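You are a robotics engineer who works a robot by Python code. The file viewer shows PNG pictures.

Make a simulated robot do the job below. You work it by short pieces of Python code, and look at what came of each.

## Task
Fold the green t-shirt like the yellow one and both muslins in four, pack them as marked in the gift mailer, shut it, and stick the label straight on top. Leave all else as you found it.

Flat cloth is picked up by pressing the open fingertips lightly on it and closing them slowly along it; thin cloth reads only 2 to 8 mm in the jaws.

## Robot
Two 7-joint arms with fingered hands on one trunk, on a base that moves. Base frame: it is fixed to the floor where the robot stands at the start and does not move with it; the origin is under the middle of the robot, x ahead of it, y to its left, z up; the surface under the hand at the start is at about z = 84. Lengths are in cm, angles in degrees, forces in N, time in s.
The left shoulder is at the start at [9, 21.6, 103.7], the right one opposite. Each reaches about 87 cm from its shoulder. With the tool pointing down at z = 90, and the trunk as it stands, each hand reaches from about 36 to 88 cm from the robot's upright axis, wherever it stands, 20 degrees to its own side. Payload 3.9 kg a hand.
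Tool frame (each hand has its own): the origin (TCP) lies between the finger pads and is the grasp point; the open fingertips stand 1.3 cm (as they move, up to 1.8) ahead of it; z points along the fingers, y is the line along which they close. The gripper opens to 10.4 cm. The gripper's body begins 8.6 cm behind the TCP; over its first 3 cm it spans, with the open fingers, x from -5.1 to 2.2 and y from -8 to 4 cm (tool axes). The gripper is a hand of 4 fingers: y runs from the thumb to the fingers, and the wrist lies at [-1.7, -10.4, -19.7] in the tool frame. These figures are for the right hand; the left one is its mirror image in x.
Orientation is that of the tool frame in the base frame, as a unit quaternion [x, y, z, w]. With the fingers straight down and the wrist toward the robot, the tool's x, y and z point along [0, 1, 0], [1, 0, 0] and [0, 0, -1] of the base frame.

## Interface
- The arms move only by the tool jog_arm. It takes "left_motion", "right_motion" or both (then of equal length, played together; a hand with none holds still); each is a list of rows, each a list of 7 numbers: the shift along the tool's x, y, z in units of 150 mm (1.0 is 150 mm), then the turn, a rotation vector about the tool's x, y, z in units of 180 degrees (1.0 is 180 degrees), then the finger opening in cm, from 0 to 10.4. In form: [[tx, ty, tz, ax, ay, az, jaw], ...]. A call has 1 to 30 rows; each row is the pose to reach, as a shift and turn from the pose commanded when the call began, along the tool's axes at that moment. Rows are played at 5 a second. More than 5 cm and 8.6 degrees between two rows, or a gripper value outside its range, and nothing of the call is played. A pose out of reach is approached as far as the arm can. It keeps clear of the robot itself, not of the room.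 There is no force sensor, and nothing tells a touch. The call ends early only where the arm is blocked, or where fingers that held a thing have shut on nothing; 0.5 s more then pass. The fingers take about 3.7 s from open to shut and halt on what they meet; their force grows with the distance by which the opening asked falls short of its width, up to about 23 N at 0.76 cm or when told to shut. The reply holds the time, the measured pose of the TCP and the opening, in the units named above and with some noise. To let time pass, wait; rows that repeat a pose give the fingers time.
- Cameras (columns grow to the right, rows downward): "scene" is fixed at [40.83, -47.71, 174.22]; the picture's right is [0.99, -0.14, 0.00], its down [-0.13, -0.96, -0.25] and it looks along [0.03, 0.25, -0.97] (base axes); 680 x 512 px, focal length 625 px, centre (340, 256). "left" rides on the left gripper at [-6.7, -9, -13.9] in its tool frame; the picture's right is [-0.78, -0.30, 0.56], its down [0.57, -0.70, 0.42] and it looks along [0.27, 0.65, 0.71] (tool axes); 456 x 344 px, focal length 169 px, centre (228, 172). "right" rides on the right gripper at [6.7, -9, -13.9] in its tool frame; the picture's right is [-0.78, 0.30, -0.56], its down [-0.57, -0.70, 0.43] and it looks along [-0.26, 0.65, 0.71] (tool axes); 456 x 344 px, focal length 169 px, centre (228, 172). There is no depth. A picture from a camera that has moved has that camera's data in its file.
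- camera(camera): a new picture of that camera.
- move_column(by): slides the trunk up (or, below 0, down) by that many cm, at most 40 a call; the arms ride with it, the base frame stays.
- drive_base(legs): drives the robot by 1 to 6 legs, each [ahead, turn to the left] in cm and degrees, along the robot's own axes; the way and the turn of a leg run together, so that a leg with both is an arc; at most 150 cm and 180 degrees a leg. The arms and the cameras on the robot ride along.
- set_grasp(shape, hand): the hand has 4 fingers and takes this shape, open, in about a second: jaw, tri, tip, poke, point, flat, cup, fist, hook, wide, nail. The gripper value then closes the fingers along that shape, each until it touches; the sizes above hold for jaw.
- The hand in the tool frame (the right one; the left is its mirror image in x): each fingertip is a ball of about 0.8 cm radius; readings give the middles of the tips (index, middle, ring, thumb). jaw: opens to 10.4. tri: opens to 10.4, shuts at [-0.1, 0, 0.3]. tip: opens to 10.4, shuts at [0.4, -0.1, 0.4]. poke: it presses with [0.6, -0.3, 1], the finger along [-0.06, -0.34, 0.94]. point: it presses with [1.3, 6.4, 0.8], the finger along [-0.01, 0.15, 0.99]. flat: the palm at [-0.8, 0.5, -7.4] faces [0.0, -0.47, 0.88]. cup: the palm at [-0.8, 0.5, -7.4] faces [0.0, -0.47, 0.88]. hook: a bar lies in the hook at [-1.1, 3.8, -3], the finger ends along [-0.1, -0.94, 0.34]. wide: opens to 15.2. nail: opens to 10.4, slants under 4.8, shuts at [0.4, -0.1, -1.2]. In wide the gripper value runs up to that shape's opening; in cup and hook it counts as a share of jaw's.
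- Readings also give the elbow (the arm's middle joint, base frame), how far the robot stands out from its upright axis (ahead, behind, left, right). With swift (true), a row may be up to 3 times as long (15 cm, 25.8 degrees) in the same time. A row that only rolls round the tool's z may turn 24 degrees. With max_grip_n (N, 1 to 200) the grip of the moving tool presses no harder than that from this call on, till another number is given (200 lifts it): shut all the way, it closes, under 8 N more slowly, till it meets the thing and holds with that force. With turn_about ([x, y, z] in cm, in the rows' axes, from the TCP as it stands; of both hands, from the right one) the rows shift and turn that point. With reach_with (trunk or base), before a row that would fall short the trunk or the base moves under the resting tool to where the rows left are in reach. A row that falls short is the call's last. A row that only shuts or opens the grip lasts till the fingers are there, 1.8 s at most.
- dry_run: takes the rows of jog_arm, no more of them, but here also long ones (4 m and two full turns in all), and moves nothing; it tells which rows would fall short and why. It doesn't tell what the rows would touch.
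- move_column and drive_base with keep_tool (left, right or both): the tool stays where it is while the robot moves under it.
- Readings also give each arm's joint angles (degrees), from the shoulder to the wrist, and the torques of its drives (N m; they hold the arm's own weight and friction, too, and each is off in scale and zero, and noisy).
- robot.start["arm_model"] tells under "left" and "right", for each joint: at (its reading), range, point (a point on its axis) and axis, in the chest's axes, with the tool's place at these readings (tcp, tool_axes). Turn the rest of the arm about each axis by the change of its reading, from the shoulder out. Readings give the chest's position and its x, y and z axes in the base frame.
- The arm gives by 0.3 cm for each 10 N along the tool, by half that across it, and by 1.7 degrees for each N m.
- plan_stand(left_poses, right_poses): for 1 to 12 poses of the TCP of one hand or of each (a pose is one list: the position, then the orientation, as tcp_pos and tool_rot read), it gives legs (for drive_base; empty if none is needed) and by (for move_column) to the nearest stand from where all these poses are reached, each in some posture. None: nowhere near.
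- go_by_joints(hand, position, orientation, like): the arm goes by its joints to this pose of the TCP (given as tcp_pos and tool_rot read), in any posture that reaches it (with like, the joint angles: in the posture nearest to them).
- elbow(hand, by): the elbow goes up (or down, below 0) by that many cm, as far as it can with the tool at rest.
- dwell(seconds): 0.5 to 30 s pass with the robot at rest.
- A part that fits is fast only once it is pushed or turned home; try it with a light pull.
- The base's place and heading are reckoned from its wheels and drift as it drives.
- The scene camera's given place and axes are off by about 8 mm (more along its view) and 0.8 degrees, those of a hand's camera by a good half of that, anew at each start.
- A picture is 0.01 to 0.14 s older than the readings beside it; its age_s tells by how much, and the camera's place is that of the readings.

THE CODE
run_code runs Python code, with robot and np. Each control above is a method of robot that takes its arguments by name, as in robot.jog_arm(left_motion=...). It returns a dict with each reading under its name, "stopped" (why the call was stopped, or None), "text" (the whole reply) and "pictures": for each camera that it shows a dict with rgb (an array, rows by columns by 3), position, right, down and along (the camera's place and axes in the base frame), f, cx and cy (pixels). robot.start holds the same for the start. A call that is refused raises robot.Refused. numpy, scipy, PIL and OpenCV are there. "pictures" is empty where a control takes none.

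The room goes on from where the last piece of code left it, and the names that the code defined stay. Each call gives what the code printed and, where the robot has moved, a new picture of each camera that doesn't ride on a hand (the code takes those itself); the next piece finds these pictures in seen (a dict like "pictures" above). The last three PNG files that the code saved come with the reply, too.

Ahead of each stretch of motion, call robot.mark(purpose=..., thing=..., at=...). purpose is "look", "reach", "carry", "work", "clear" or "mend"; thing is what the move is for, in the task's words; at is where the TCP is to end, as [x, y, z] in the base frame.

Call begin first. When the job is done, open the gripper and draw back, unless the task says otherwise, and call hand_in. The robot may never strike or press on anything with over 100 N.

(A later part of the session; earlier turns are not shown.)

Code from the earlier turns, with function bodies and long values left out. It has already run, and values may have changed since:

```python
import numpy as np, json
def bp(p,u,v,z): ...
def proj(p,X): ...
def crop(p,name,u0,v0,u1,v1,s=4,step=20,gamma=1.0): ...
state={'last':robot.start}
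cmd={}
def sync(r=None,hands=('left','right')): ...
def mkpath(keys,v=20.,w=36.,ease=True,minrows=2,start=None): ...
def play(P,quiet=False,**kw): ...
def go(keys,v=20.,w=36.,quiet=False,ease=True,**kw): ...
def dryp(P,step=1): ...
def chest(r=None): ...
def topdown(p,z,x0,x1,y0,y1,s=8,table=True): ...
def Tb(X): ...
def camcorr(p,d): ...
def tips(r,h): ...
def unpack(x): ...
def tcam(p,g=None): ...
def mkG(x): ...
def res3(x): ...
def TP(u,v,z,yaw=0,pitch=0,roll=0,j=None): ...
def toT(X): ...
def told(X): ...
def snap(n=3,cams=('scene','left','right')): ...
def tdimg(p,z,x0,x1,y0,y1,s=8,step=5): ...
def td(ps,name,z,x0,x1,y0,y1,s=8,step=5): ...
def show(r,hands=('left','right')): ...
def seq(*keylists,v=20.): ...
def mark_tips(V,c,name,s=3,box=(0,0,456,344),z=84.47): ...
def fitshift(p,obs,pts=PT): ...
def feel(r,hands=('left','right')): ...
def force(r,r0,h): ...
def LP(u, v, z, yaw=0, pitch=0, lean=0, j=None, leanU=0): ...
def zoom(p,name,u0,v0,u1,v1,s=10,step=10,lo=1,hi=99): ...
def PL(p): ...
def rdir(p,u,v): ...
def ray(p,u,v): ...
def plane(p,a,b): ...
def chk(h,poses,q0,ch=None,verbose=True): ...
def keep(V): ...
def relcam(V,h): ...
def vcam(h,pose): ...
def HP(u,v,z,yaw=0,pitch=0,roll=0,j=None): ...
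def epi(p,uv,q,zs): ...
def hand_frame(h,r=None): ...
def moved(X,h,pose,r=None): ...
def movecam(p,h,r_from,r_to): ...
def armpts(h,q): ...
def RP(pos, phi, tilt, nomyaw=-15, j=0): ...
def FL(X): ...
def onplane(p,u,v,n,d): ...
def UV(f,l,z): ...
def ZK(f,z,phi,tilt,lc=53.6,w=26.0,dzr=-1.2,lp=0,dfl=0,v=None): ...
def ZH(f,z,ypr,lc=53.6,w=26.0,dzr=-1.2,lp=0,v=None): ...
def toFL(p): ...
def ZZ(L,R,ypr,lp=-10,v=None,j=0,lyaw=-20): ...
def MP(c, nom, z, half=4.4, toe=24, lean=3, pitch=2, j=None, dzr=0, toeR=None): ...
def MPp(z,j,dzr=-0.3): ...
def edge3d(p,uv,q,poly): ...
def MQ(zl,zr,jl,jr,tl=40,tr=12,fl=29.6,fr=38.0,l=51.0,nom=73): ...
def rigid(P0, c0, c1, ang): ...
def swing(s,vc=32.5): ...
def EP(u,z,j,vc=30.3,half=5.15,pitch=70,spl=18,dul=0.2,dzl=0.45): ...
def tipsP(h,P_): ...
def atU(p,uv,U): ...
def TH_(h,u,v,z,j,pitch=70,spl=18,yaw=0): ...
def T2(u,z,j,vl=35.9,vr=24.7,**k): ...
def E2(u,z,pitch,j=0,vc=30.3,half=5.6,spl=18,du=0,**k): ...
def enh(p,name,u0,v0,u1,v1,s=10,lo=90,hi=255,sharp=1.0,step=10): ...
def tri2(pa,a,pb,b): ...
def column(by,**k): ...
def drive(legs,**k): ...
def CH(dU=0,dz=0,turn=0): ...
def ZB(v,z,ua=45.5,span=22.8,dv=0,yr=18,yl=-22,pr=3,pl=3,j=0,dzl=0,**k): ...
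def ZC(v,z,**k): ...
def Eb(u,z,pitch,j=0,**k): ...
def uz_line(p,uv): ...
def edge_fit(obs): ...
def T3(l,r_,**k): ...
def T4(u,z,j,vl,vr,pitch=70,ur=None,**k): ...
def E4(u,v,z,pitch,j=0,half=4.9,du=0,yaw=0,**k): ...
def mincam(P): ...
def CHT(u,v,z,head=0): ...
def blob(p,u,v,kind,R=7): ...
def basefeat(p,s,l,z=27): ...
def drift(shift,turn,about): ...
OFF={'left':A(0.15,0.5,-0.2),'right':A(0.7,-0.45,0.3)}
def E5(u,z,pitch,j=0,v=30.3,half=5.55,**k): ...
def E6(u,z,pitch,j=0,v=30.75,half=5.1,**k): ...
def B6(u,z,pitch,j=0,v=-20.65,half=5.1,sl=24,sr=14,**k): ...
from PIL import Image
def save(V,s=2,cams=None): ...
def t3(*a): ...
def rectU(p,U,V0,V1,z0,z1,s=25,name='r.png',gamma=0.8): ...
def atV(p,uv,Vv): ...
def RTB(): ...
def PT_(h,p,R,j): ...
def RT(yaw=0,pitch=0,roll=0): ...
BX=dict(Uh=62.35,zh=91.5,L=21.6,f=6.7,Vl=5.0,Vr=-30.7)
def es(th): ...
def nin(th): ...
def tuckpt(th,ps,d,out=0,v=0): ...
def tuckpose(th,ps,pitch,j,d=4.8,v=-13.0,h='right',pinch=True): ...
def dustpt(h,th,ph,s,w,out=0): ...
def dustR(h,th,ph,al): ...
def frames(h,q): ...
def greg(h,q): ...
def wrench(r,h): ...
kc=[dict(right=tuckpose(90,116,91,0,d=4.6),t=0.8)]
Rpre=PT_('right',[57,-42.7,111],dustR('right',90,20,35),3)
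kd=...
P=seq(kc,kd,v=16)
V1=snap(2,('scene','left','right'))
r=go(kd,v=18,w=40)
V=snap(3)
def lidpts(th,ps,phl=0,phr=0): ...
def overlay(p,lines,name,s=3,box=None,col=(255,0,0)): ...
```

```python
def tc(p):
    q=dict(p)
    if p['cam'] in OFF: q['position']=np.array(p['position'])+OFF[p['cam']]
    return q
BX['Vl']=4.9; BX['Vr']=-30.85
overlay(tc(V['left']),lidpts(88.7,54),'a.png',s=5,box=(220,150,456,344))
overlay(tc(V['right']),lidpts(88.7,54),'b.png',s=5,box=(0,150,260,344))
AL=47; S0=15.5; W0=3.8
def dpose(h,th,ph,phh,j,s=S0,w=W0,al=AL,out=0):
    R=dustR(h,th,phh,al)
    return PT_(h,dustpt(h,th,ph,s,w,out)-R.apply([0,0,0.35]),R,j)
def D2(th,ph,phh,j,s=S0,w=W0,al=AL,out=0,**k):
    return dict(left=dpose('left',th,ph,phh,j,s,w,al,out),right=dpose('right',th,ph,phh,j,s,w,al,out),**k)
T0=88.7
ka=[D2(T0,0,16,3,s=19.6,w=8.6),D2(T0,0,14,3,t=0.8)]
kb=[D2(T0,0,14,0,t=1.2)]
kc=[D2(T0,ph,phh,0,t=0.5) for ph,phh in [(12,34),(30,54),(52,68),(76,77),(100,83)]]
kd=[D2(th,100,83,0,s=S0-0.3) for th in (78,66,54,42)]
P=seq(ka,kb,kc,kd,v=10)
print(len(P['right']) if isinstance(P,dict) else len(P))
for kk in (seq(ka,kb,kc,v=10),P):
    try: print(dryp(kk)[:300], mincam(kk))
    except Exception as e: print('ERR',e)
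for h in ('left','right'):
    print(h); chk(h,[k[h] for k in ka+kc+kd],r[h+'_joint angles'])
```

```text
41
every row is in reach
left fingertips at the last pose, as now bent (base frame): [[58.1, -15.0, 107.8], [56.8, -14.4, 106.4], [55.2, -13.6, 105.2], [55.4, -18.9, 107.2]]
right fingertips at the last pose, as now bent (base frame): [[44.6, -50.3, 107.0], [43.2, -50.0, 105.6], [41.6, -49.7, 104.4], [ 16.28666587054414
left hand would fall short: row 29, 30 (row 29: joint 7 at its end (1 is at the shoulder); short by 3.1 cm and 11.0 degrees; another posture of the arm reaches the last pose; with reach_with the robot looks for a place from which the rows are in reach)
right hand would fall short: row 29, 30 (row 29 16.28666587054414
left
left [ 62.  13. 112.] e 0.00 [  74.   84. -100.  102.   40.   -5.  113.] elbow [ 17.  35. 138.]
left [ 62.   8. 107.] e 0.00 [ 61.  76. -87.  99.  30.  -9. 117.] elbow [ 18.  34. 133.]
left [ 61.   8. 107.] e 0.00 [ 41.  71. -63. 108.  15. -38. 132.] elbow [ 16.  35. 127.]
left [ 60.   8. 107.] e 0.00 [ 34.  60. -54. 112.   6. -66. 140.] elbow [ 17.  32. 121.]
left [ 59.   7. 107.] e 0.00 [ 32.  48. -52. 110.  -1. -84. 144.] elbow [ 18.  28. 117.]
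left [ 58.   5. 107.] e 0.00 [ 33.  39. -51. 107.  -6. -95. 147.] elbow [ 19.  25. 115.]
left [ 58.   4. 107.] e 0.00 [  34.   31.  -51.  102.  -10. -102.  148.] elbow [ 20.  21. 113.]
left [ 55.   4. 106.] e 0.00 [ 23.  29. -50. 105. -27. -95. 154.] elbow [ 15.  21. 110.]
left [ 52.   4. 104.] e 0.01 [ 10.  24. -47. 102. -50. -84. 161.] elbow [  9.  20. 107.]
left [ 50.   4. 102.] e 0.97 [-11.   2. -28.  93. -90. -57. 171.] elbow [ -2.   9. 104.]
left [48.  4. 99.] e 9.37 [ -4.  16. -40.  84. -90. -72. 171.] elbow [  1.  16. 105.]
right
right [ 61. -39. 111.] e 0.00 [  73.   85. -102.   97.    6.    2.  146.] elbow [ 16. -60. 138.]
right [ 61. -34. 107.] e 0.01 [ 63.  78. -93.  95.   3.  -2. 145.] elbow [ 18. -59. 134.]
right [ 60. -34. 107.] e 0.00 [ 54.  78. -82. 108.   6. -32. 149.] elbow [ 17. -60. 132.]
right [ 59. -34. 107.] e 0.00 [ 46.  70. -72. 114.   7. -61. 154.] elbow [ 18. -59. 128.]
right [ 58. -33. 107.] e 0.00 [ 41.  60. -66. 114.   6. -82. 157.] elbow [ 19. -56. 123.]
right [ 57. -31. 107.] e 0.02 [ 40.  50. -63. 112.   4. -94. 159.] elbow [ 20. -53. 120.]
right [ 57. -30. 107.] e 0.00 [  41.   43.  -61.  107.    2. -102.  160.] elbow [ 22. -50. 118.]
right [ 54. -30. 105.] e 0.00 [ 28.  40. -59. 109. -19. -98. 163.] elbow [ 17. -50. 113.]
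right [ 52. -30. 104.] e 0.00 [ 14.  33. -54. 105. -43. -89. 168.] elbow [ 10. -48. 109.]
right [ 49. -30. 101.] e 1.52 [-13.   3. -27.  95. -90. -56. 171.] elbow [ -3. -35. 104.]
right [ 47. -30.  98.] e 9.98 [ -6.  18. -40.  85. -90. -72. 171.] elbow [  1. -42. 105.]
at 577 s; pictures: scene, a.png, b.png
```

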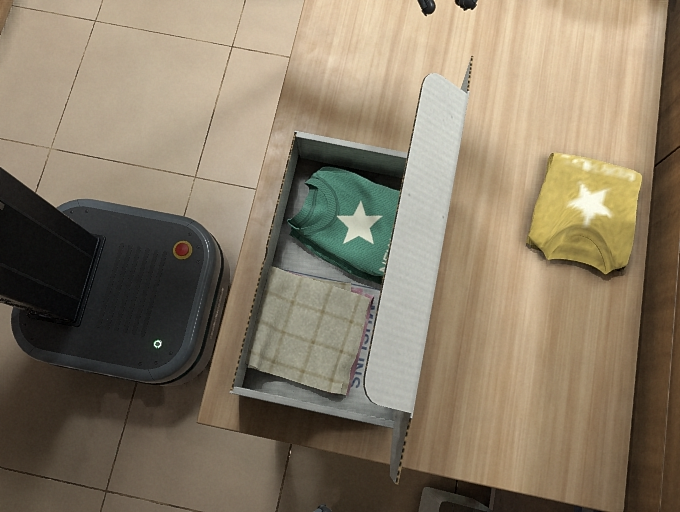

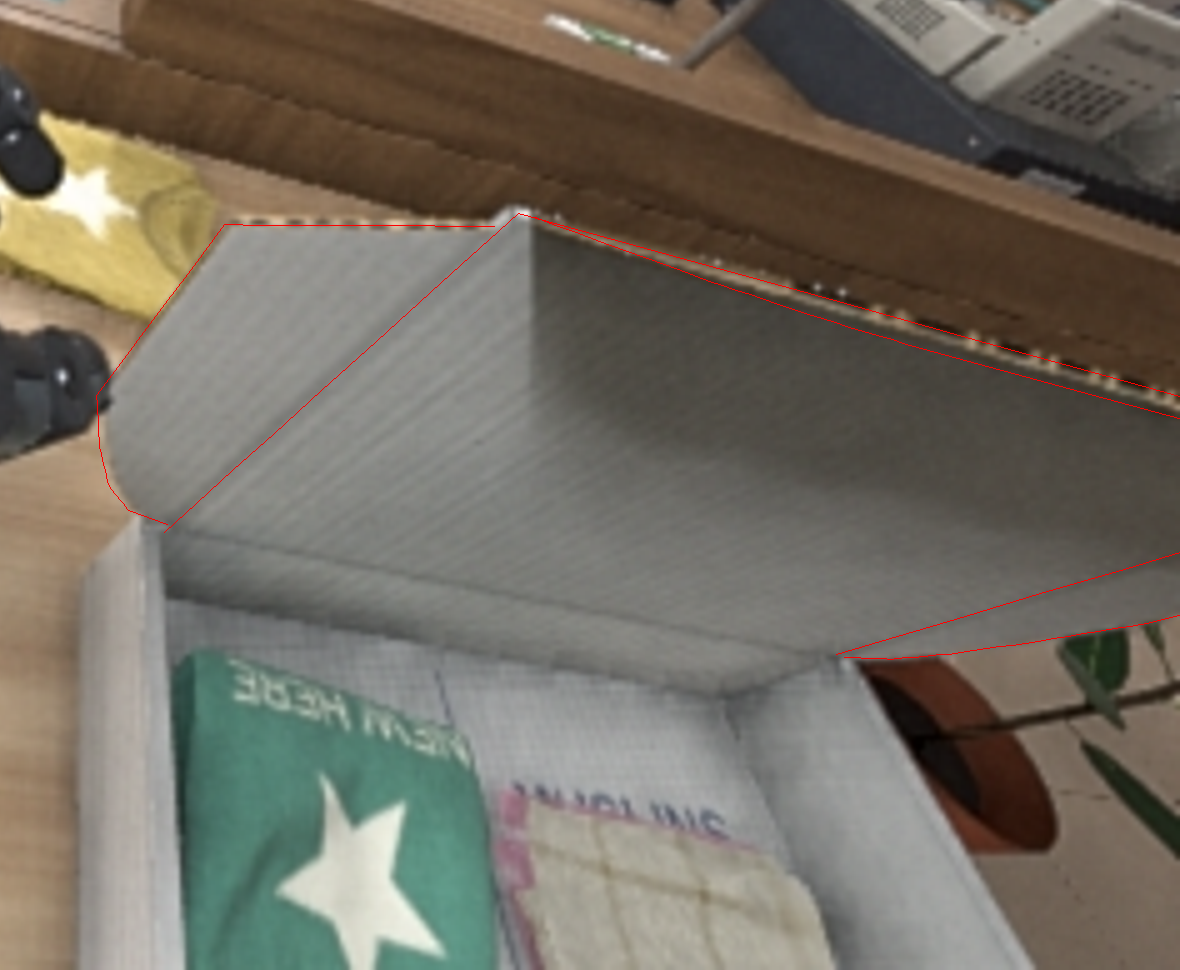

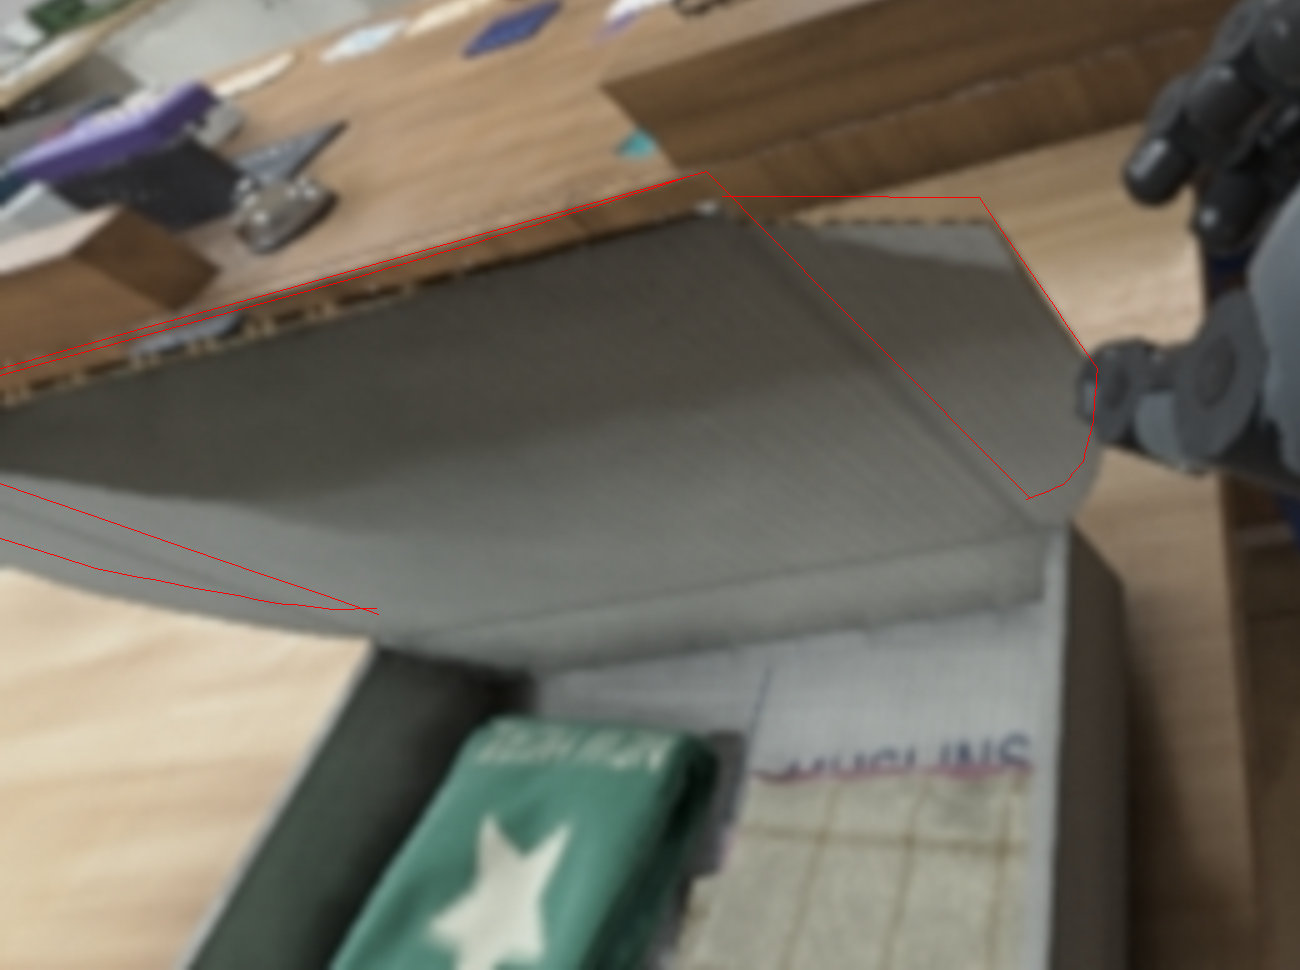

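```python
def plan_d(al,s0,thend=42,twist=0,phe=83):
    global S0
    ks=[D2(T0,0,16,3,s=s0+4.1,w=8.6,al=al),D2(T0,0,14,3,s=s0,al=al)]
    ks+=[D2(T0,ph,phh,0,s=s0,al=al) for ph,phh in [(12,34),(30,54),(52,68),(76,77),(100,phe)]]
    for th in np.linspace(T0,thend,6)[1:]:
        ks.append(D2(th,100,phe,0,s=s0-0.3,al=al+twist*(T0-th)/(T0-thend)))
    return ks
for dz in (-10,-16,-22,-28):
    for al in (47,):
        ks=plan_d(al,15.5)
        for h in ('left','right'):
            print(dz,al,h); chk(h,[k[h] for k in ks],r[h+'_joint angles'],ch=CHT(-5.65,-12.45,133.1+dz,0.3))
```

```text
right [ 61. -34. 107.] e 0.01 [  98.   84. -123.  102.    9.    1.  151.] elbow [ 17. -58. 133.]
right [ 60. -34. 107.] e 0.00 [  99.   86. -121.  116.   16.  -28.  156.] elbow [ 17. -59. 133.]
right [ 59. -34. 107.] e 0.00 [  94.   82. -112.  124.   23.  -56.  165.] elbow [ 19. -58. 132.]
right [ 58. -33. 107.] e 0.01 [  86.   75. -101.  125.   29.  -77.  171.] elbow [ 22. -56. 130.]
right [ 57. -31. 107.] e 0.02 [ 73.  66. -84. 123.  30. -94. 171.] elbow [ 24. -55. 125.]
right [ 57. -30. 107.] e 0.01 [  67.   58.  -76.  119.   29. -105.  171.] elbow [ 26. -53. 121.]
right [ 55. -30. 105.] e 0.01 [  52.   54.  -69.  122.    7. -108.  171.] elbow [ 23. -53. 114.]
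right [ 52. -30. 104.] e 0.01 [  39.   50.  -66.  122.  -14. -107.  171.] elbow [ 20. -53. 109.]
right [ 50. -30. 103.] e 0.02 [  25.   44.  -61.  118.  -35. -102.  171.] elbow [ 15. -52. 104.]
right [ 49. -30. 101.] e 0.01 [  6.  31. -49. 111. -61. -86. 171.] elbow [  7. -48.  98.]
right [ 47. -30.  98.] e 3.89 [-11.  14. -34. 103. -90. -65. 171.] elbow [ -2. -40.  95.]
-16 47 left
left [ 62.  13. 112.] e 0.00 [ 121.   88. -125.  107.  104.  -18.   67.] elbow [ 14.  33. 132.]
left [ 62.   8. 107.] e 0.01 [ 116.   82. -127.  109.   76.  -10.   94.] elbow [ 17.  32. 132.]
left [ 61.   8. 107.] e 0.00 [ 106.   86. -117.  118.   37.  -31.  141.] elbow [ 16.  33. 129.]
left [ 60.   8. 107.] e 0.00 [ 102.   82. -109.  124.   36.  -59.  157.] elbow [ 18.  32. 129.]
left [ 59.   7. 107.] e 0.00 [  96.   75. -100.  125.   40.  -79.  166.] elbow [ 21.  31. 127.]
left [ 58.   5. 107.] e 0.01 [ 91.  67. -91. 123.  43. -93. 171.] elbow [ 24.  29. 125.]
left [ 58.   4. 107.] e 0.02 [  81.   59.  -79.  118.   41. -105.  171.] elbow [ 26.  27. 121.]
left [ 56.   4. 106.] e 0.01 [  64.   56.  -70.  124.   19. -111.  171.] elbow [ 25.  28. 114.]
left [ 53.   4. 105.] e 0.01 [  52.   53.  -67.  126.   -1. -113.  171.] elbow [ 23.  28. 108.]
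left [ 51.   4. 103.] e 0.01 [  40.   48.  -66.  124.  -22. -110.  171.] elbow [ 20.  28. 103.]
left [ 50.   4. 101.] e 0.01 [  25.   42.  -60.  119.  -44. -102.  171.] elbow [15. 26. 97.]
left [48.  4. 99.] e 0.02 [  0.  21. -41. 110. -77. -76. 171.] elbow [ 3. 18. 89.]
-16 47 right
right [ 61. -39. 111.] e 2.46 [ 128.   87. -146.   96.   -5.   15.  171.] elbow [ 14. -57. 133.]
right [ 61. -34. 107.] e 0.01 [ 118.   83. -140.  100.   -0.    7.  167.] elbow [ 16. -57. 132.]
right [ 60. -34. 107.] e 0.02 [ 128.   83. -146.  117.   24.  -22.  158.] elbow [ 15. -56. 134.]
right [ 59. -34. 107.] e 0.00 [ 127.   79. -141.  125.   33.  -49.  169.] elbow [ 17. -55. 135.]
right [ 58. -33. 107.] e 0.02 [ 108.   77. -115.  128.   40.  -74.  171.] elbow [ 20. -55. 130.]
right [ 57. -31. 107.] e 0.01 [ 88.  71. -90. 126.  41. -93. 171.] elbow [ 23. -55. 125.]
right [ 57. -30. 107.] e 0.01 [  78.   62.  -78.  121.   39. -105.  171.] elbow [ 26. -53. 120.]
right [ 55. -30. 105.] e 0.01 [  61.   59.  -69.  126.   18. -111.  171.] elbow [ 24. -54. 113.]
right [ 52. -30. 104.] e 0.01 [  48.   55.  -66.  128.   -3. -112.  171.] elbow [ 22. -54. 108.]
right [ 50. -30. 103.] e 0.01 [  36.   51.  -64.  126.  -24. -109.  171.] elbow [ 19. -54. 102.]
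right [ 49. -30. 101.] e 0.01 [  20.   43.  -58.  121.  -47. -100.  171.] elbow [ 13. -52.  97.]
right [ 47. -30.  98.] e 0.02 [-10.  12. -33. 111. -86. -65. 171.] elbow [ -1. -39.  89.]
-22 47 left
left [ 62.  13. 112.] e 0.00 [ 127.   88. -123.  103.  113.  -26.   61.] elbow [ 13.  33. 128.]
left [ 62.   8. 107.] e 0.00 [ 124.   83. -126.  108.  100.  -18.   75.] elbow [ 15.  31. 128.]
left [ 61.   8. 107.] e 0.01 [ 123.   86. -126.  118.   52.  -32.  132.] elbow [ 14.  32. 127.]
left [ 60.   8. 107.] e 0.00 [ 122.   82. -122.  124.   47.  -56.  154.] elbow [ 16.  31. 128.]
left [ 59.   7. 107.] e 0.00 [ 120.   75. -116.  125.   52.  -73.  166.] elbow [ 19.  29. 128.]
left [ 58.   5. 107.] e 0.01 [ 112.   69. -104.  123.   56.  -87.  171.] elbow [ 22.  27. 126.]
left [ 58.   4. 107.] e 0.02 [  96.   63.  -86.  119.   53. -102.  171.] elbow [ 25.  26. 121.]
left [ 56.   4. 106.] e 0.01 [  75.   60.  -70.  126.   30. -112.  171.] elbow [ 26.  28. 113.]
left [ 53.   4. 105.] e 0.79 [  62.   57.  -67.  129.   10. -114.  171.] elbow [ 25.  28. 107.]
left [ 51.   4. 103.] e 0.02 [  44.   49.  -61.  128.  -17. -114.  165.] elbow [22. 28. 99.]
left [ 50.   4. 101.] e 0.00 [  35.   47.  -62.  126.  -35. -109.  169.] elbow [19. 27. 95.]
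left [48.  4. 99.] e 0.02 [ 21.  39. -56. 120. -56. -99. 171.] elbow [13. 26. 90.]
-22 47 right
right [ 61. -39. 111.] e 10.90 [ 141.   86. -146.   94.  -10.   21.  171.] elbow [ 12. -56. 130.]
right [ 61. -34. 107.] e 5.52 [ 134.   81. -146.   99.   -1.   13.  171.] elbow [ 15. -55. 130.]
right [ 60. -34. 107.] e 0.01 [ 137.   85. -146.  119.   46.  -25.  140.] elbow [ 13. -56. 129.]
right [ 59. -34. 107.] e 0.01 [ 138.   80. -142.  126.   45.  -49.  160.] elbow [ 15. -55. 131.]
right [ 58. -33. 107.] e 0.02 [ 135.   74. -135.  128.   53.  -65.  171.] elbow [ 17. -52. 132.]
right [ 57. -31. 107.] e 0.02 [ 109.   73. -103.  126.   53.  -88.  171.] elbow [ 21. -53. 126.]
right [ 57. -30. 107.] e 0.01 [  93.   66.  -84.  122.   51. -103.  171.] elbow [ 25. -52. 120.]
right [ 55. -30. 105.] e 0.01 [  71.   63.  -69.  129.   29. -112.  171.] elbow [ 25. -54. 112.]
right [ 52. -30. 104.] e 0.63 [  58.   60.  -65.  132.    8. -114.  171.] elbow [ 24. -54. 106.]
right [ 50. -30. 103.] e 0.02 [  44.   54.  -62.  132.  -15. -114.  169.] elbow [ 21. -54. 100.]
right [ 49. -30. 101.] e 0.01 [  33.   50.  -62.  129.  -35. -109.  171.] elbow [ 18. -54.  96.]
right [ 47. -30.  98.] e 0.02 [ 15.  40. -53. 121. -59. -96. 171.] elbow [ 11. -51.  89.]
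-28 47 left
left [ 62.  13. 112.] e 0.00 [ 132.   87. -121.   98.  119.  -34.   58.] elbow [ 13.  32. 123.]
left [ 62.   8. 107.] e 0.01 [ 130.   83. -123.  104.  112.  -26.   66.] elbow [ 14.  31. 123.]
left [ 61.   8. 107.] e 0.00 [ 133.   86. -128.  116.   68.  -35.  121.] elbow [ 13.  32. 123.]
left [ 60.   8. 107.] e 0.00 [ 134.   81. -126.  122.   59.  -55.  147.] elbow [ 14.  30. 125.]
left [ 59.   7. 107.] e 0.00 [ 134.   74. -123.  122.   63.  -70.  161.] elbow [ 17.  27. 126.]
left [ 58.   5. 107.] e 0.00 [ 134.   67. -120.  121.   68.  -80.  169.] elbow [ 18.  25. 127.]
left [ 58.   4. 107.] e 0.02 [ 121.   64. -103.  117.   67.  -94.  171.] elbow [ 22.  24. 124.]
left [ 56.   4. 106.] e 0.01 [  88.   64.  -73.  125.   42. -111.  171.] elbow [ 25.  28. 113.]
left [ 53.   4. 105.] e 1.28 [  73.   61.  -67.  131.   22. -114.  171.] elbow [ 25.  29. 107.]
left [ 51.   4. 103.] e 2.24 [  60.   57.  -65.  133.    1. -114.  171.] elbow [ 24.  29. 101.]
left [ 50.   4. 101.] e 0.02 [  43.   49.  -59.  131.  -27. -114.  164.] elbow [21. 28. 92.]
left [48.  4. 99.] e 0.00 [  34.   46.  -60.  127.  -44. -108.  169.] elbow [18. 27. 89.]
-28 47 right
right [ 61. -39. 111.] e 15.12 [ 150.   85. -146.   90.  -14.   28.  171.] elbow [ 11. -56. 126.]
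right [ 61. -34. 107.] e 14.52 [ 147.   81. -146.   98.   -5.   19.  171.] elbow [ 13. -54. 126.]
right [ 60. -34. 107.] e 0.00 [ 147.   85. -146.  118.   66.  -28.  124.] elbow [ 12. -56. 125.]
right [ 59. -34. 107.] e 0.00 [ 148.   79. -144.  124.   58.  -49.  151.] elbow [ 13. -54. 127.]
right [ 58. -33. 107.] e 0.00 [ 149.   71. -142.  125.   65.  -62.  165.] elbow [ 14. -50. 130.]
right [ 57. -31. 107.] e 0.02 [ 142.   68. -130.  124.   69.  -75.  171.] elbow [ 17. -49. 129.]
right [ 57. -30. 107.] e 0.02 [ 117.   68. -101.  120.   65.  -95.  171.] elbow [ 22. -51. 123.]
right [ 55. -30. 105.] e 0.01 [  85.   67.  -72.  129.   41. -111.  171.] elbow [ 24. -54. 112.]
right [ 52. -30. 104.] e 1.24 [  69.   64.  -65.  134.   21. -114.  171.] elbow [ 24. -55. 106.]
right [ 50. -30. 103.] e 2.02 [  56.   60.  -63.  136.   -1. -114.  171.] elbow [ 23. -55. 100.]
right [ 49. -30. 101.] e 0.02 [  41.   53.  -60.  133.  -27. -114.  167.] elbow [ 20. -54.  93.]
right [ 47. -30.  98.] e 0.02 [  31.   50.  -60.  129.  -45. -108.  171.] elbow [ 17. -54.  89.]
at 577 s; pictures: none, as the robot has not moved
```

```python
import io,contextlib
def chkq(h,poses,q0,ch):
    b=io.StringIO()
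    with contextlib.redirect_stdout(b): chk(h,poses,q0,ch=ch)
    L=b.getvalue().strip().split('\n'); E=[];Q=[]
    for l in L:
        E.append(float(l.split(' e ')[1].split()[0])); Q.append([float(x) for x in l.split('[')[2].split(']')[0].split()])
    return np.array(E),np.array(Q)
def plan_d(al,s0,thend=42,twist=0,phe=83):
    ks=[D2(T0,0,16,3,s=s0+4.1,w=8.6,al=al),D2(T0,0,14,3,s=s0,al=al)]
    ks+=[D2(T0,ph,min(phh,phe),0,s=s0,al=al) for ph,phh in [(12,34),(30,54),(52,66),(76,73),(100,90)]]
    for th in np.linspace(T0,thend,6)[1:]:
        ks.append(D2(th,100,phe,0,s=s0-0.3,al=al+twist*(T0-th)/(T0-thend)))
    return ks
for dz in (0,-6,-10,-14):
    for al,tw,phe in ((47,0,76),(47,10,76),(52,0,76),(42,12,76),(47,8,70)):
        ks=plan_d(al,15.0,46,tw,phe); o=[]
        for h in ('left','right'):
            E,Q=chkq(h,[k[h] for k in ks],r[h+'_joint angles'],CHT(-5.65,-12.45,133.1+dz,0.3))
            o.append((round(E.max(),2),Q[:,5].min(),Q[:,6].max(),Q[-1].astype(int).tolist()))
        print(dz,al,tw,phe,o)
```

```text
0 47 0 76 [(np.float64(6.78), np.float64(-95.0), np.float64(171.0), [-5, 18, -38, 88, -90, -64, 171]), (np.float64(7.44), np.float64(-95.0), np.float64(171.0), [-7, 20, -38, 89, -90, -64, 171])]
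0 47 10 76 [(np.float64(0.88), np.float64(-95.0), np.float64(171.0), [-11, 8, -30, 93, -90, -56, 171]), (np.float64(1.53), np.float64(-95.0), np.float64(171.0), [-13, 10, -30, 94, -90, -55, 171])]
0 52 0 76 [(np.float64(3.9), np.float64(-98.0), np.float64(171.0), [-8, 13, -34, 90, -90, -60, 171]), (np.float64(4.56), np.float64(-96.0), np.float64(171.0), [-10, 15, -34, 92, -90, -60, 171])]
0 42 12 76 [(np.float64(2.7), np.float64(-89.0), np.float64(171.0), [-10, 11, -33, 91, -90, -58, 171]), (np.float64(3.36), np.float64(-91.0), np.float64(171.0), [-12, 13, -32, 93, -90, -58, 171])]
0 47 8 70 [(np.float64(1.9), np.float64(-89.0), np.float64(171.0), [-10, 15, -33, 93, -90, -55, 171]), (np.float64(2.62), np.float64(-88.0), np.float64(171.0), [-12, 17, -32, 94, -90, -55, 171])]
-6 47 0 76 [(np.float64(2.99), np.float64(-100.0), np.float64(171.0), [-9, 14, -33, 98, -90, -59, 171]), (np.float64(3.68), np.float64(-98.0), np.float64(171.0), [-11, 17, -33, 100, -90, -59, 171])]
-6 47 10 76 [(np.float64(0.02), np.float64(-100.0), np.float64(170.0), [6, 32, -52, 105, -62, -82, 170]), (np.float64(0.02), np.float64(-99.0), np.float64(171.0), [2, 33, -49, 106, -64, -80, 171])]
-6 52 0 76 [(np.float64(0.02), np.float64(-101.0), np.float64(171.0), [-9, 13, -34, 101, -85, -60, 171]), (np.float64(0.61), np.float64(-100.0), np.float64(171.0), [-14, 10, -29, 102, -90, -54, 171])]
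-6 42 12 76 [(np.float64(0.02), np.float64(-98.0), np.float64(170.0), [-3, 22, -41, 102, -75, -69, 170]), (np.float64(0.02), np.float64(-97.0), np.float64(171.0), [-7, 22, -39, 103, -77, -67, 171])]
-6 47 8 70 [(np.float64(0.02), np.float64(-94.0), np.float64(170.0), [2, 33, -49, 105, -68, -74, 170]), (np.float64(0.02), np.float64(-93.0), np.float64(171.0), [-2, 33, -45, 106, -71, -71, 171])]
-10 47 0 76 [(np.float64(0.31), np.float64(-102.0), np.float64(171.0), [-11, 10, -30, 104, -90, -55, 171]), (np.float64(1.02), np.float64(-100.0), np.float64(171.0), [-13, 12, -30, 106, -90, -55, 171])]
-10 47 10 76 [(np.float64(0.02), np.float64(-103.0), np.float64(171.0), [17, 42, -61, 113, -50, -93, 171]), (np.float64(0.02), np.float64(-102.0), np.float64(171.0), [12, 42, -58, 114, -53, -90, 171])]
-10 52 0 76 [(np.float64(0.02), np.float64(-103.0), np.float64(171.0), [7, 34, -51, 109, -63, -82, 171]), (np.float64(0.02), np.float64(-102.0), np.float64(171.0), [1, 33, -47, 110, -67, -78, 171])]
-10 42 12 76 [(np.float64(0.02), np.float64(-101.0), np.float64(169.0), [8, 34, -52, 110, -61, -84, 169]), (np.float64(0.02), np.float64(-100.0), np.float64(171.0), [6, 38, -52, 112, -61, -84, 171])]
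-10 47 8 70 [(np.float64(0.02), np.float64(-96.0), np.float64(171.0), [15, 44, -60, 113, -54, -87, 171]), (np.float64(0.01), np.float64(-96.0), np.float64(171.0), [9, 45, -56, 114, -58, -84, 171])]
-14 47 0 76 [(np.float64(0.02), np.float64(-104.0), np.float64(171.0), [8, 34, -49, 112, -65, -81, 171]), (np.float64(0.02), np.float64(-103.0), np.float64(171.0), [1, 33, -44, 113, -69, -76, 171])]
-14 47 10 76 [(np.float64(0.02), np.float64(-106.0), np.float64(171.0), [26, 47, -66, 119, -42, -100, 171]), (np.float64(0.02), np.float64(-105.0), np.float64(171.0), [21, 49, -63, 121, -45, -98, 171])]
-14 52 0 76 [(np.float64(0.01), np.float64(-105.0), np.float64(171.0), [18, 43, -59, 116, -52, -93, 171]), (np.float64(5.85), np.float64(-104.0), np.float64(171.0), [12, 43, -56, 117, -55, -90, 171])]
-14 42 12 76 [(np.float64(0.02), np.float64(-104.0), np.float64(171.0), [22, 45, -62, 117, -48, -96, 171]), (np.float64(0.02), np.float64(-103.0), np.float64(171.0), [16, 46, -59, 119, -51, -93, 171])]
-14 47 8 70 [(np.float64(0.02), np.float64(-100.0), np.float64(171.0), [25, 51, -66, 120, -46, -94, 171]), (np.float64(0.02), np.float64(-98.0), np.float64(171.0), [19, 52, -63, 121, -49, -92, 171])]
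at 577 s; pictures: none, as the robot has not moved
```

```python
AL=48; S0=15.0
def D2(th,ph,phh,j,s=None,w=W0,al=None,out=0,**k):
    s=S0 if s is None else s; al=AL if al is None else al
    return dict(left=dpose('left',th,ph,phh,j,s,w,al,out),right=dpose('right',th,ph,phh,j,s,w,al,out),**k)
ka=[D2(T0,0,18,3,s=19.0,w=8.6),D2(T0,0,15,3,t=0.8)]
robot.mark(purpose='reach',thing="gift mailer's side flaps",at=[float(x) for x in np.round(ka[-1]['right'][0],1)])
old={h:cmd[h] for h in cmd}
r=robot.move_column(by=-12,keep_tool='both'); print(r['stopped'],r['time_s'])
sync(r); state['last']=r
for h in cmd: print(h,np.round(toT(cmd[h][0]),2),np.round(toT(old[h][0]),2),cmd[h][2],r[h+'_joint angles'])
kb=[D2(T0,0,15,0,t=1.2)]
kc=[D2(T0,ph,phh,0,t=0.5) for ph,phh in [(12,34),(30,54),(52,66),(76,73),(100,77)]]
P=seq(ka,kb,kc,v=10); print(dryp(P)[:250])
```

```text
None 579.7
left [ 58.17  16.48 111.09] [ 57.85  16.5  111.2 ] 3.0 [98.5, 99.2, -120.8, 108.1, 17.9, 6.9, 146.8]
right [ 56.45 -42.3  110.51] [ 56.4  -42.25 110.5 ] 3.0 [55.9, 102.6, -75.9, 105.3, -10.6, 11.8, 171.7]
every row is in reach
left fingertips at the last pose, as now bent (base frame): [[58.0, -15.1, 107.4], [56.8, -14.3, 106.0], [55.2, -13.3, 104.9], [54.8, -18.6, 106.9]]
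right fingertips at the last pose, as now bent (base frame): [[44.8, -50.2, 106
at 580 s; pictures: scene
```

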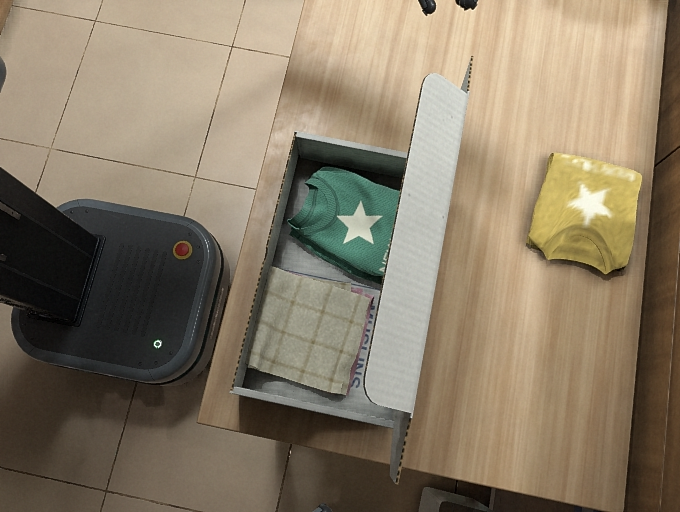

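```python
kd=[D2(th,100,77,0,s=S0-0.3,al=AL+6*(T0-th)/(T0-46)) for th in (78,67,56,46)]
P=seq(ka,kb[:0]+[dict(kb[0],t=0.4)],[dict(k,t=0.4) for k in kc],kd,v=14); print(len(P['right']) if isinstance(P,dict) else len(P),dryp(P)[:250])
r=go(ka,v=12)
V=snap(3); keep(V); save(V)
```

```text
33 every row is in reach
left fingertips at the last pose, as now bent (base frame): [[49.1, -11.9, 101.1], [48.9, -11.5, 99.2], [48.4, -10.8, 97.2], [46.6, -15.7, 99.5]]
right fingertips at the last pose, as now bent (base frame): [[35.9, -47.0, 100.2]
left tcp [ 61.44   8.41 107.17] err [-0.45 -0.02  0.22] rot [ 0.  -0.1  0.3] gap 3.06 elbow [ 18.  32. 134.] q [109.0, 80.9, -132.3, 102.1, 8.8, 0.8, 156.8]
right tcp [ 60.88 -34.29 106.26] err [-0.16  0.14  0.01] rot [ 0.3 -0.   0.2] gap 3.09 elbow [ 17. -58. 133.] q [107.2, 83.0, -131.7, 102.0, 4.0, 1.8, 159.9]
t 583.1 stopped None chest [ -5.66 -12.47 121.19]
at 583 s; pictures: scene, scene.png, left.png, right.png
```

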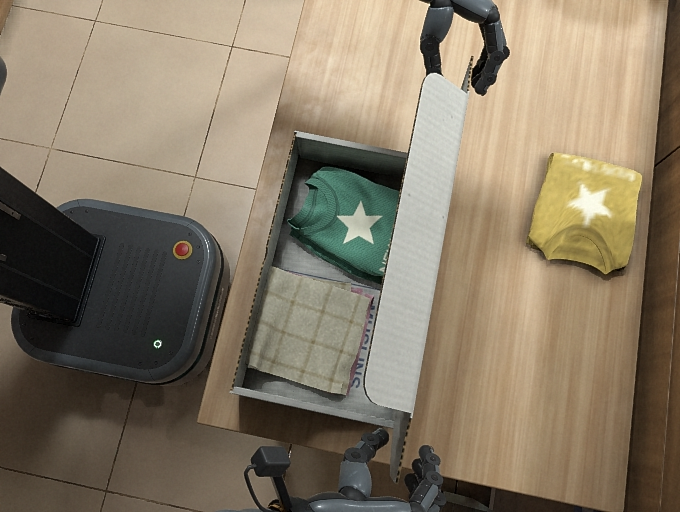

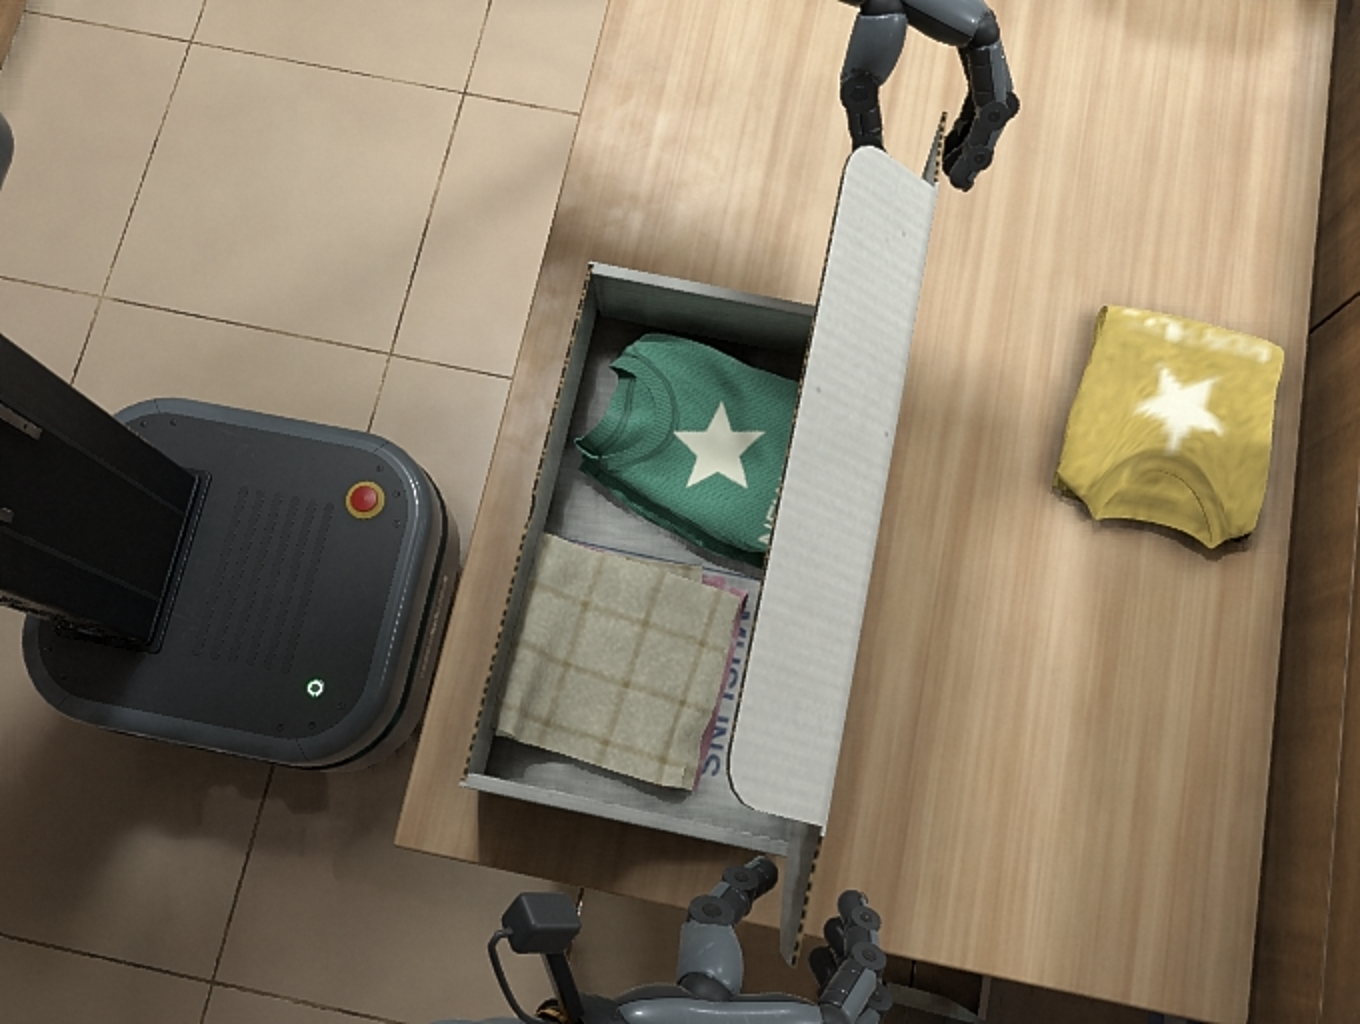

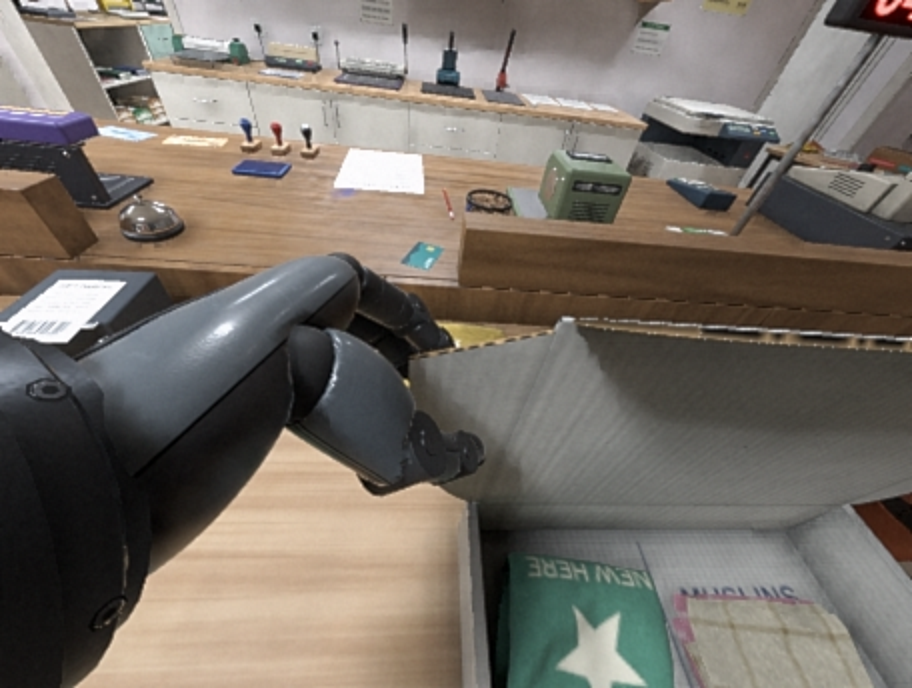

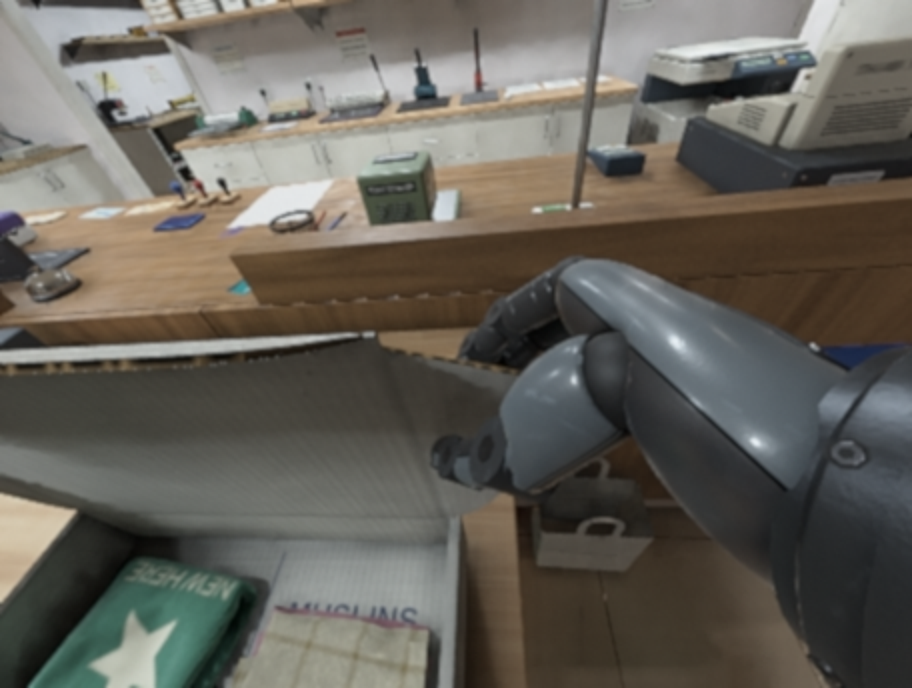

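```python
sync(r); 
for h in cmd: cmd[h]=(cmd[h][0],cmd[h][1],3.0)
robot.mark(purpose='work',thing="gift mailer's side flaps",at=[float(x) for x in np.round(kc[-1]['right'][0],1)])
P=seq(kb,kc,v=10); print(dryp(P)[:30])
r=play(P)
for h in cmd: print(h,wrench(r,h)[0],r[h+'_fingertips'])
V=snap(3); keep(V); save(V)
```

```text
every row is in reach
left fin
left tcp [ 57.91   4.16 106.87] err [-0.07  0.37  0.  ] rot [-0.6  0.3 -0.5] gap 0.09 elbow [ 26.  28. 126.] q [82.3, 62.2, -88.3, 120.3, 37.8, -95.6, 172.5]
right tcp [ 57.07 -30.44 106.38] err [-0.06 -0.65  0.21] rot [-0.7  0.4  0.3] gap 0.07 elbow [ 25. -54. 124.] q [78.1, 65.2, -86.0, 123.0, 34.3, -96.1, 172.0]
t 588.8 stopped None chest [ -5.71 -12.48 121.26]
left [-0.8  6.5 -1.1] [[-0.77, 0.96, 0.51], [1.06, 0.48, 0.3], [3.1, 1.26, -0.06], [-0.24, -0.81, 0.19]]
right [ 0.9 -9.4  4.5] [[0.69, 0.55, 0.43], [-1.09, 0.52, 0.14], [-3.06, 0.29, -0.18], [0.12, -0.93, 0.23]]
at 589 s; pictures: scene, scene.png, left.png, right.png
```

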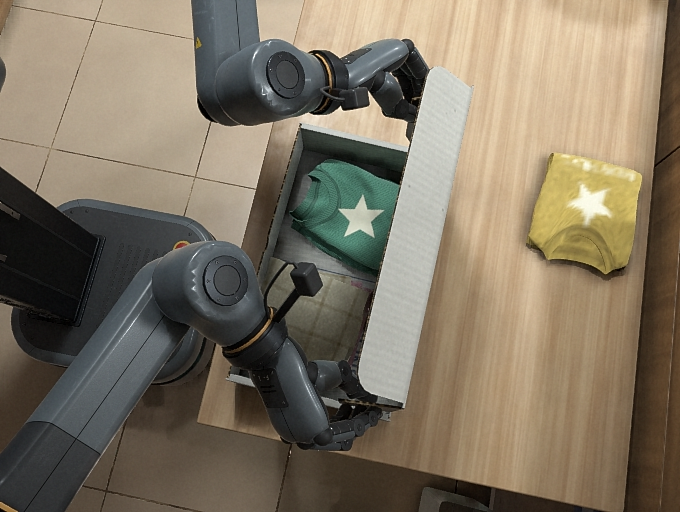

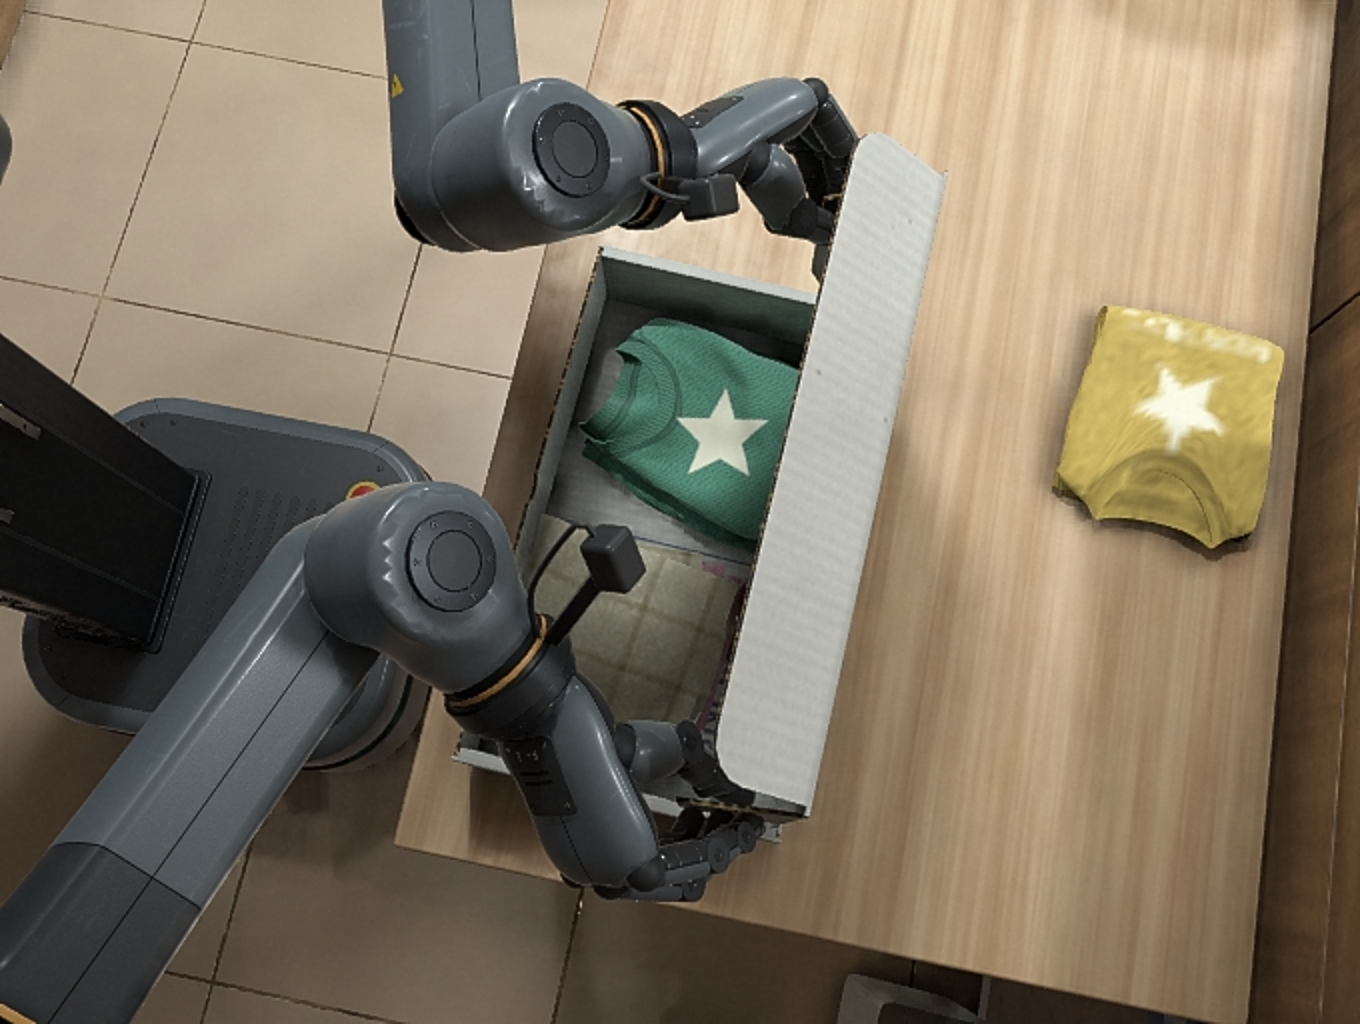

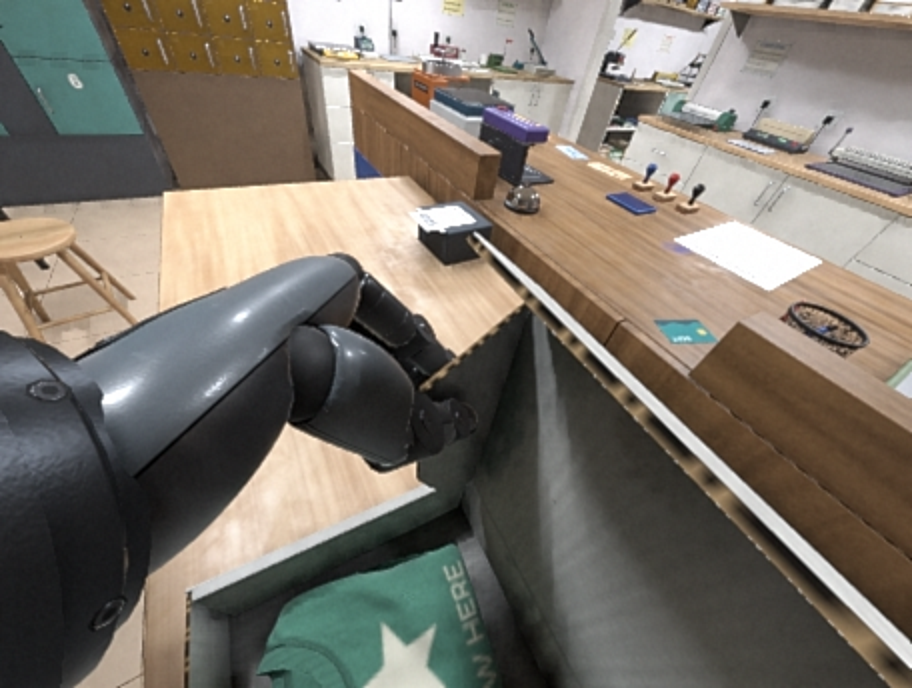

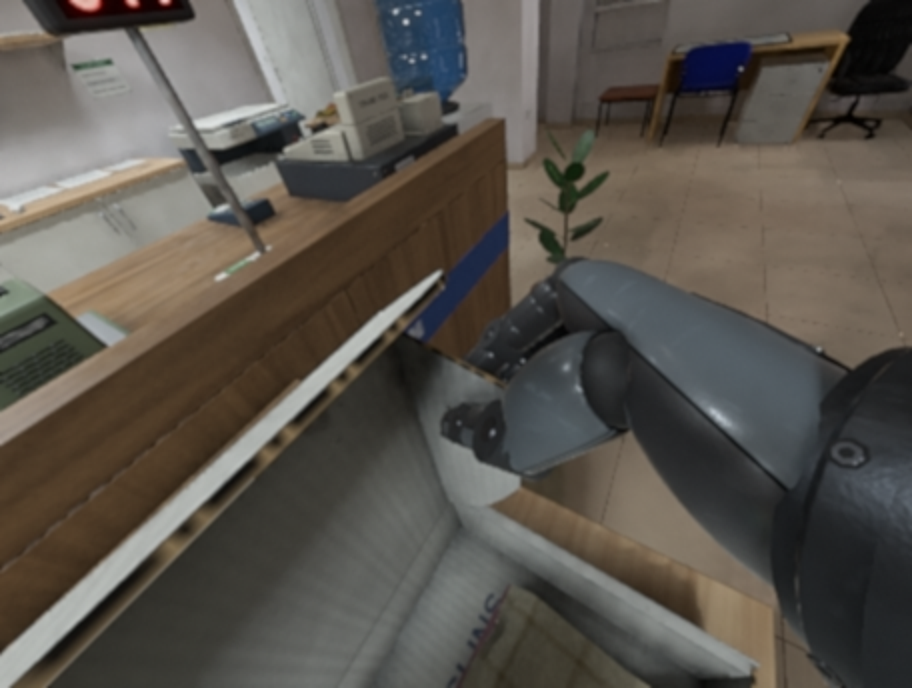

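```python
print(state['last']['time_s'])
V=snap(4)
sc=V['scene']
crop(sc,'a.png',280,60,490,170,s=6,step=10)
crop(sc,'b.png',215,350,425,450,s=6,step=10)
print('FL',np.round(bp(sc,301,124,91.4),2),'was',np.round(bp(sc,294.5,132.5,91.4),2))
```

```text
588.8
FL [41.56  7.29 91.4 ] was [40.91  5.79 91.4 ]
at 589 s; pictures: a.png, b.png
```

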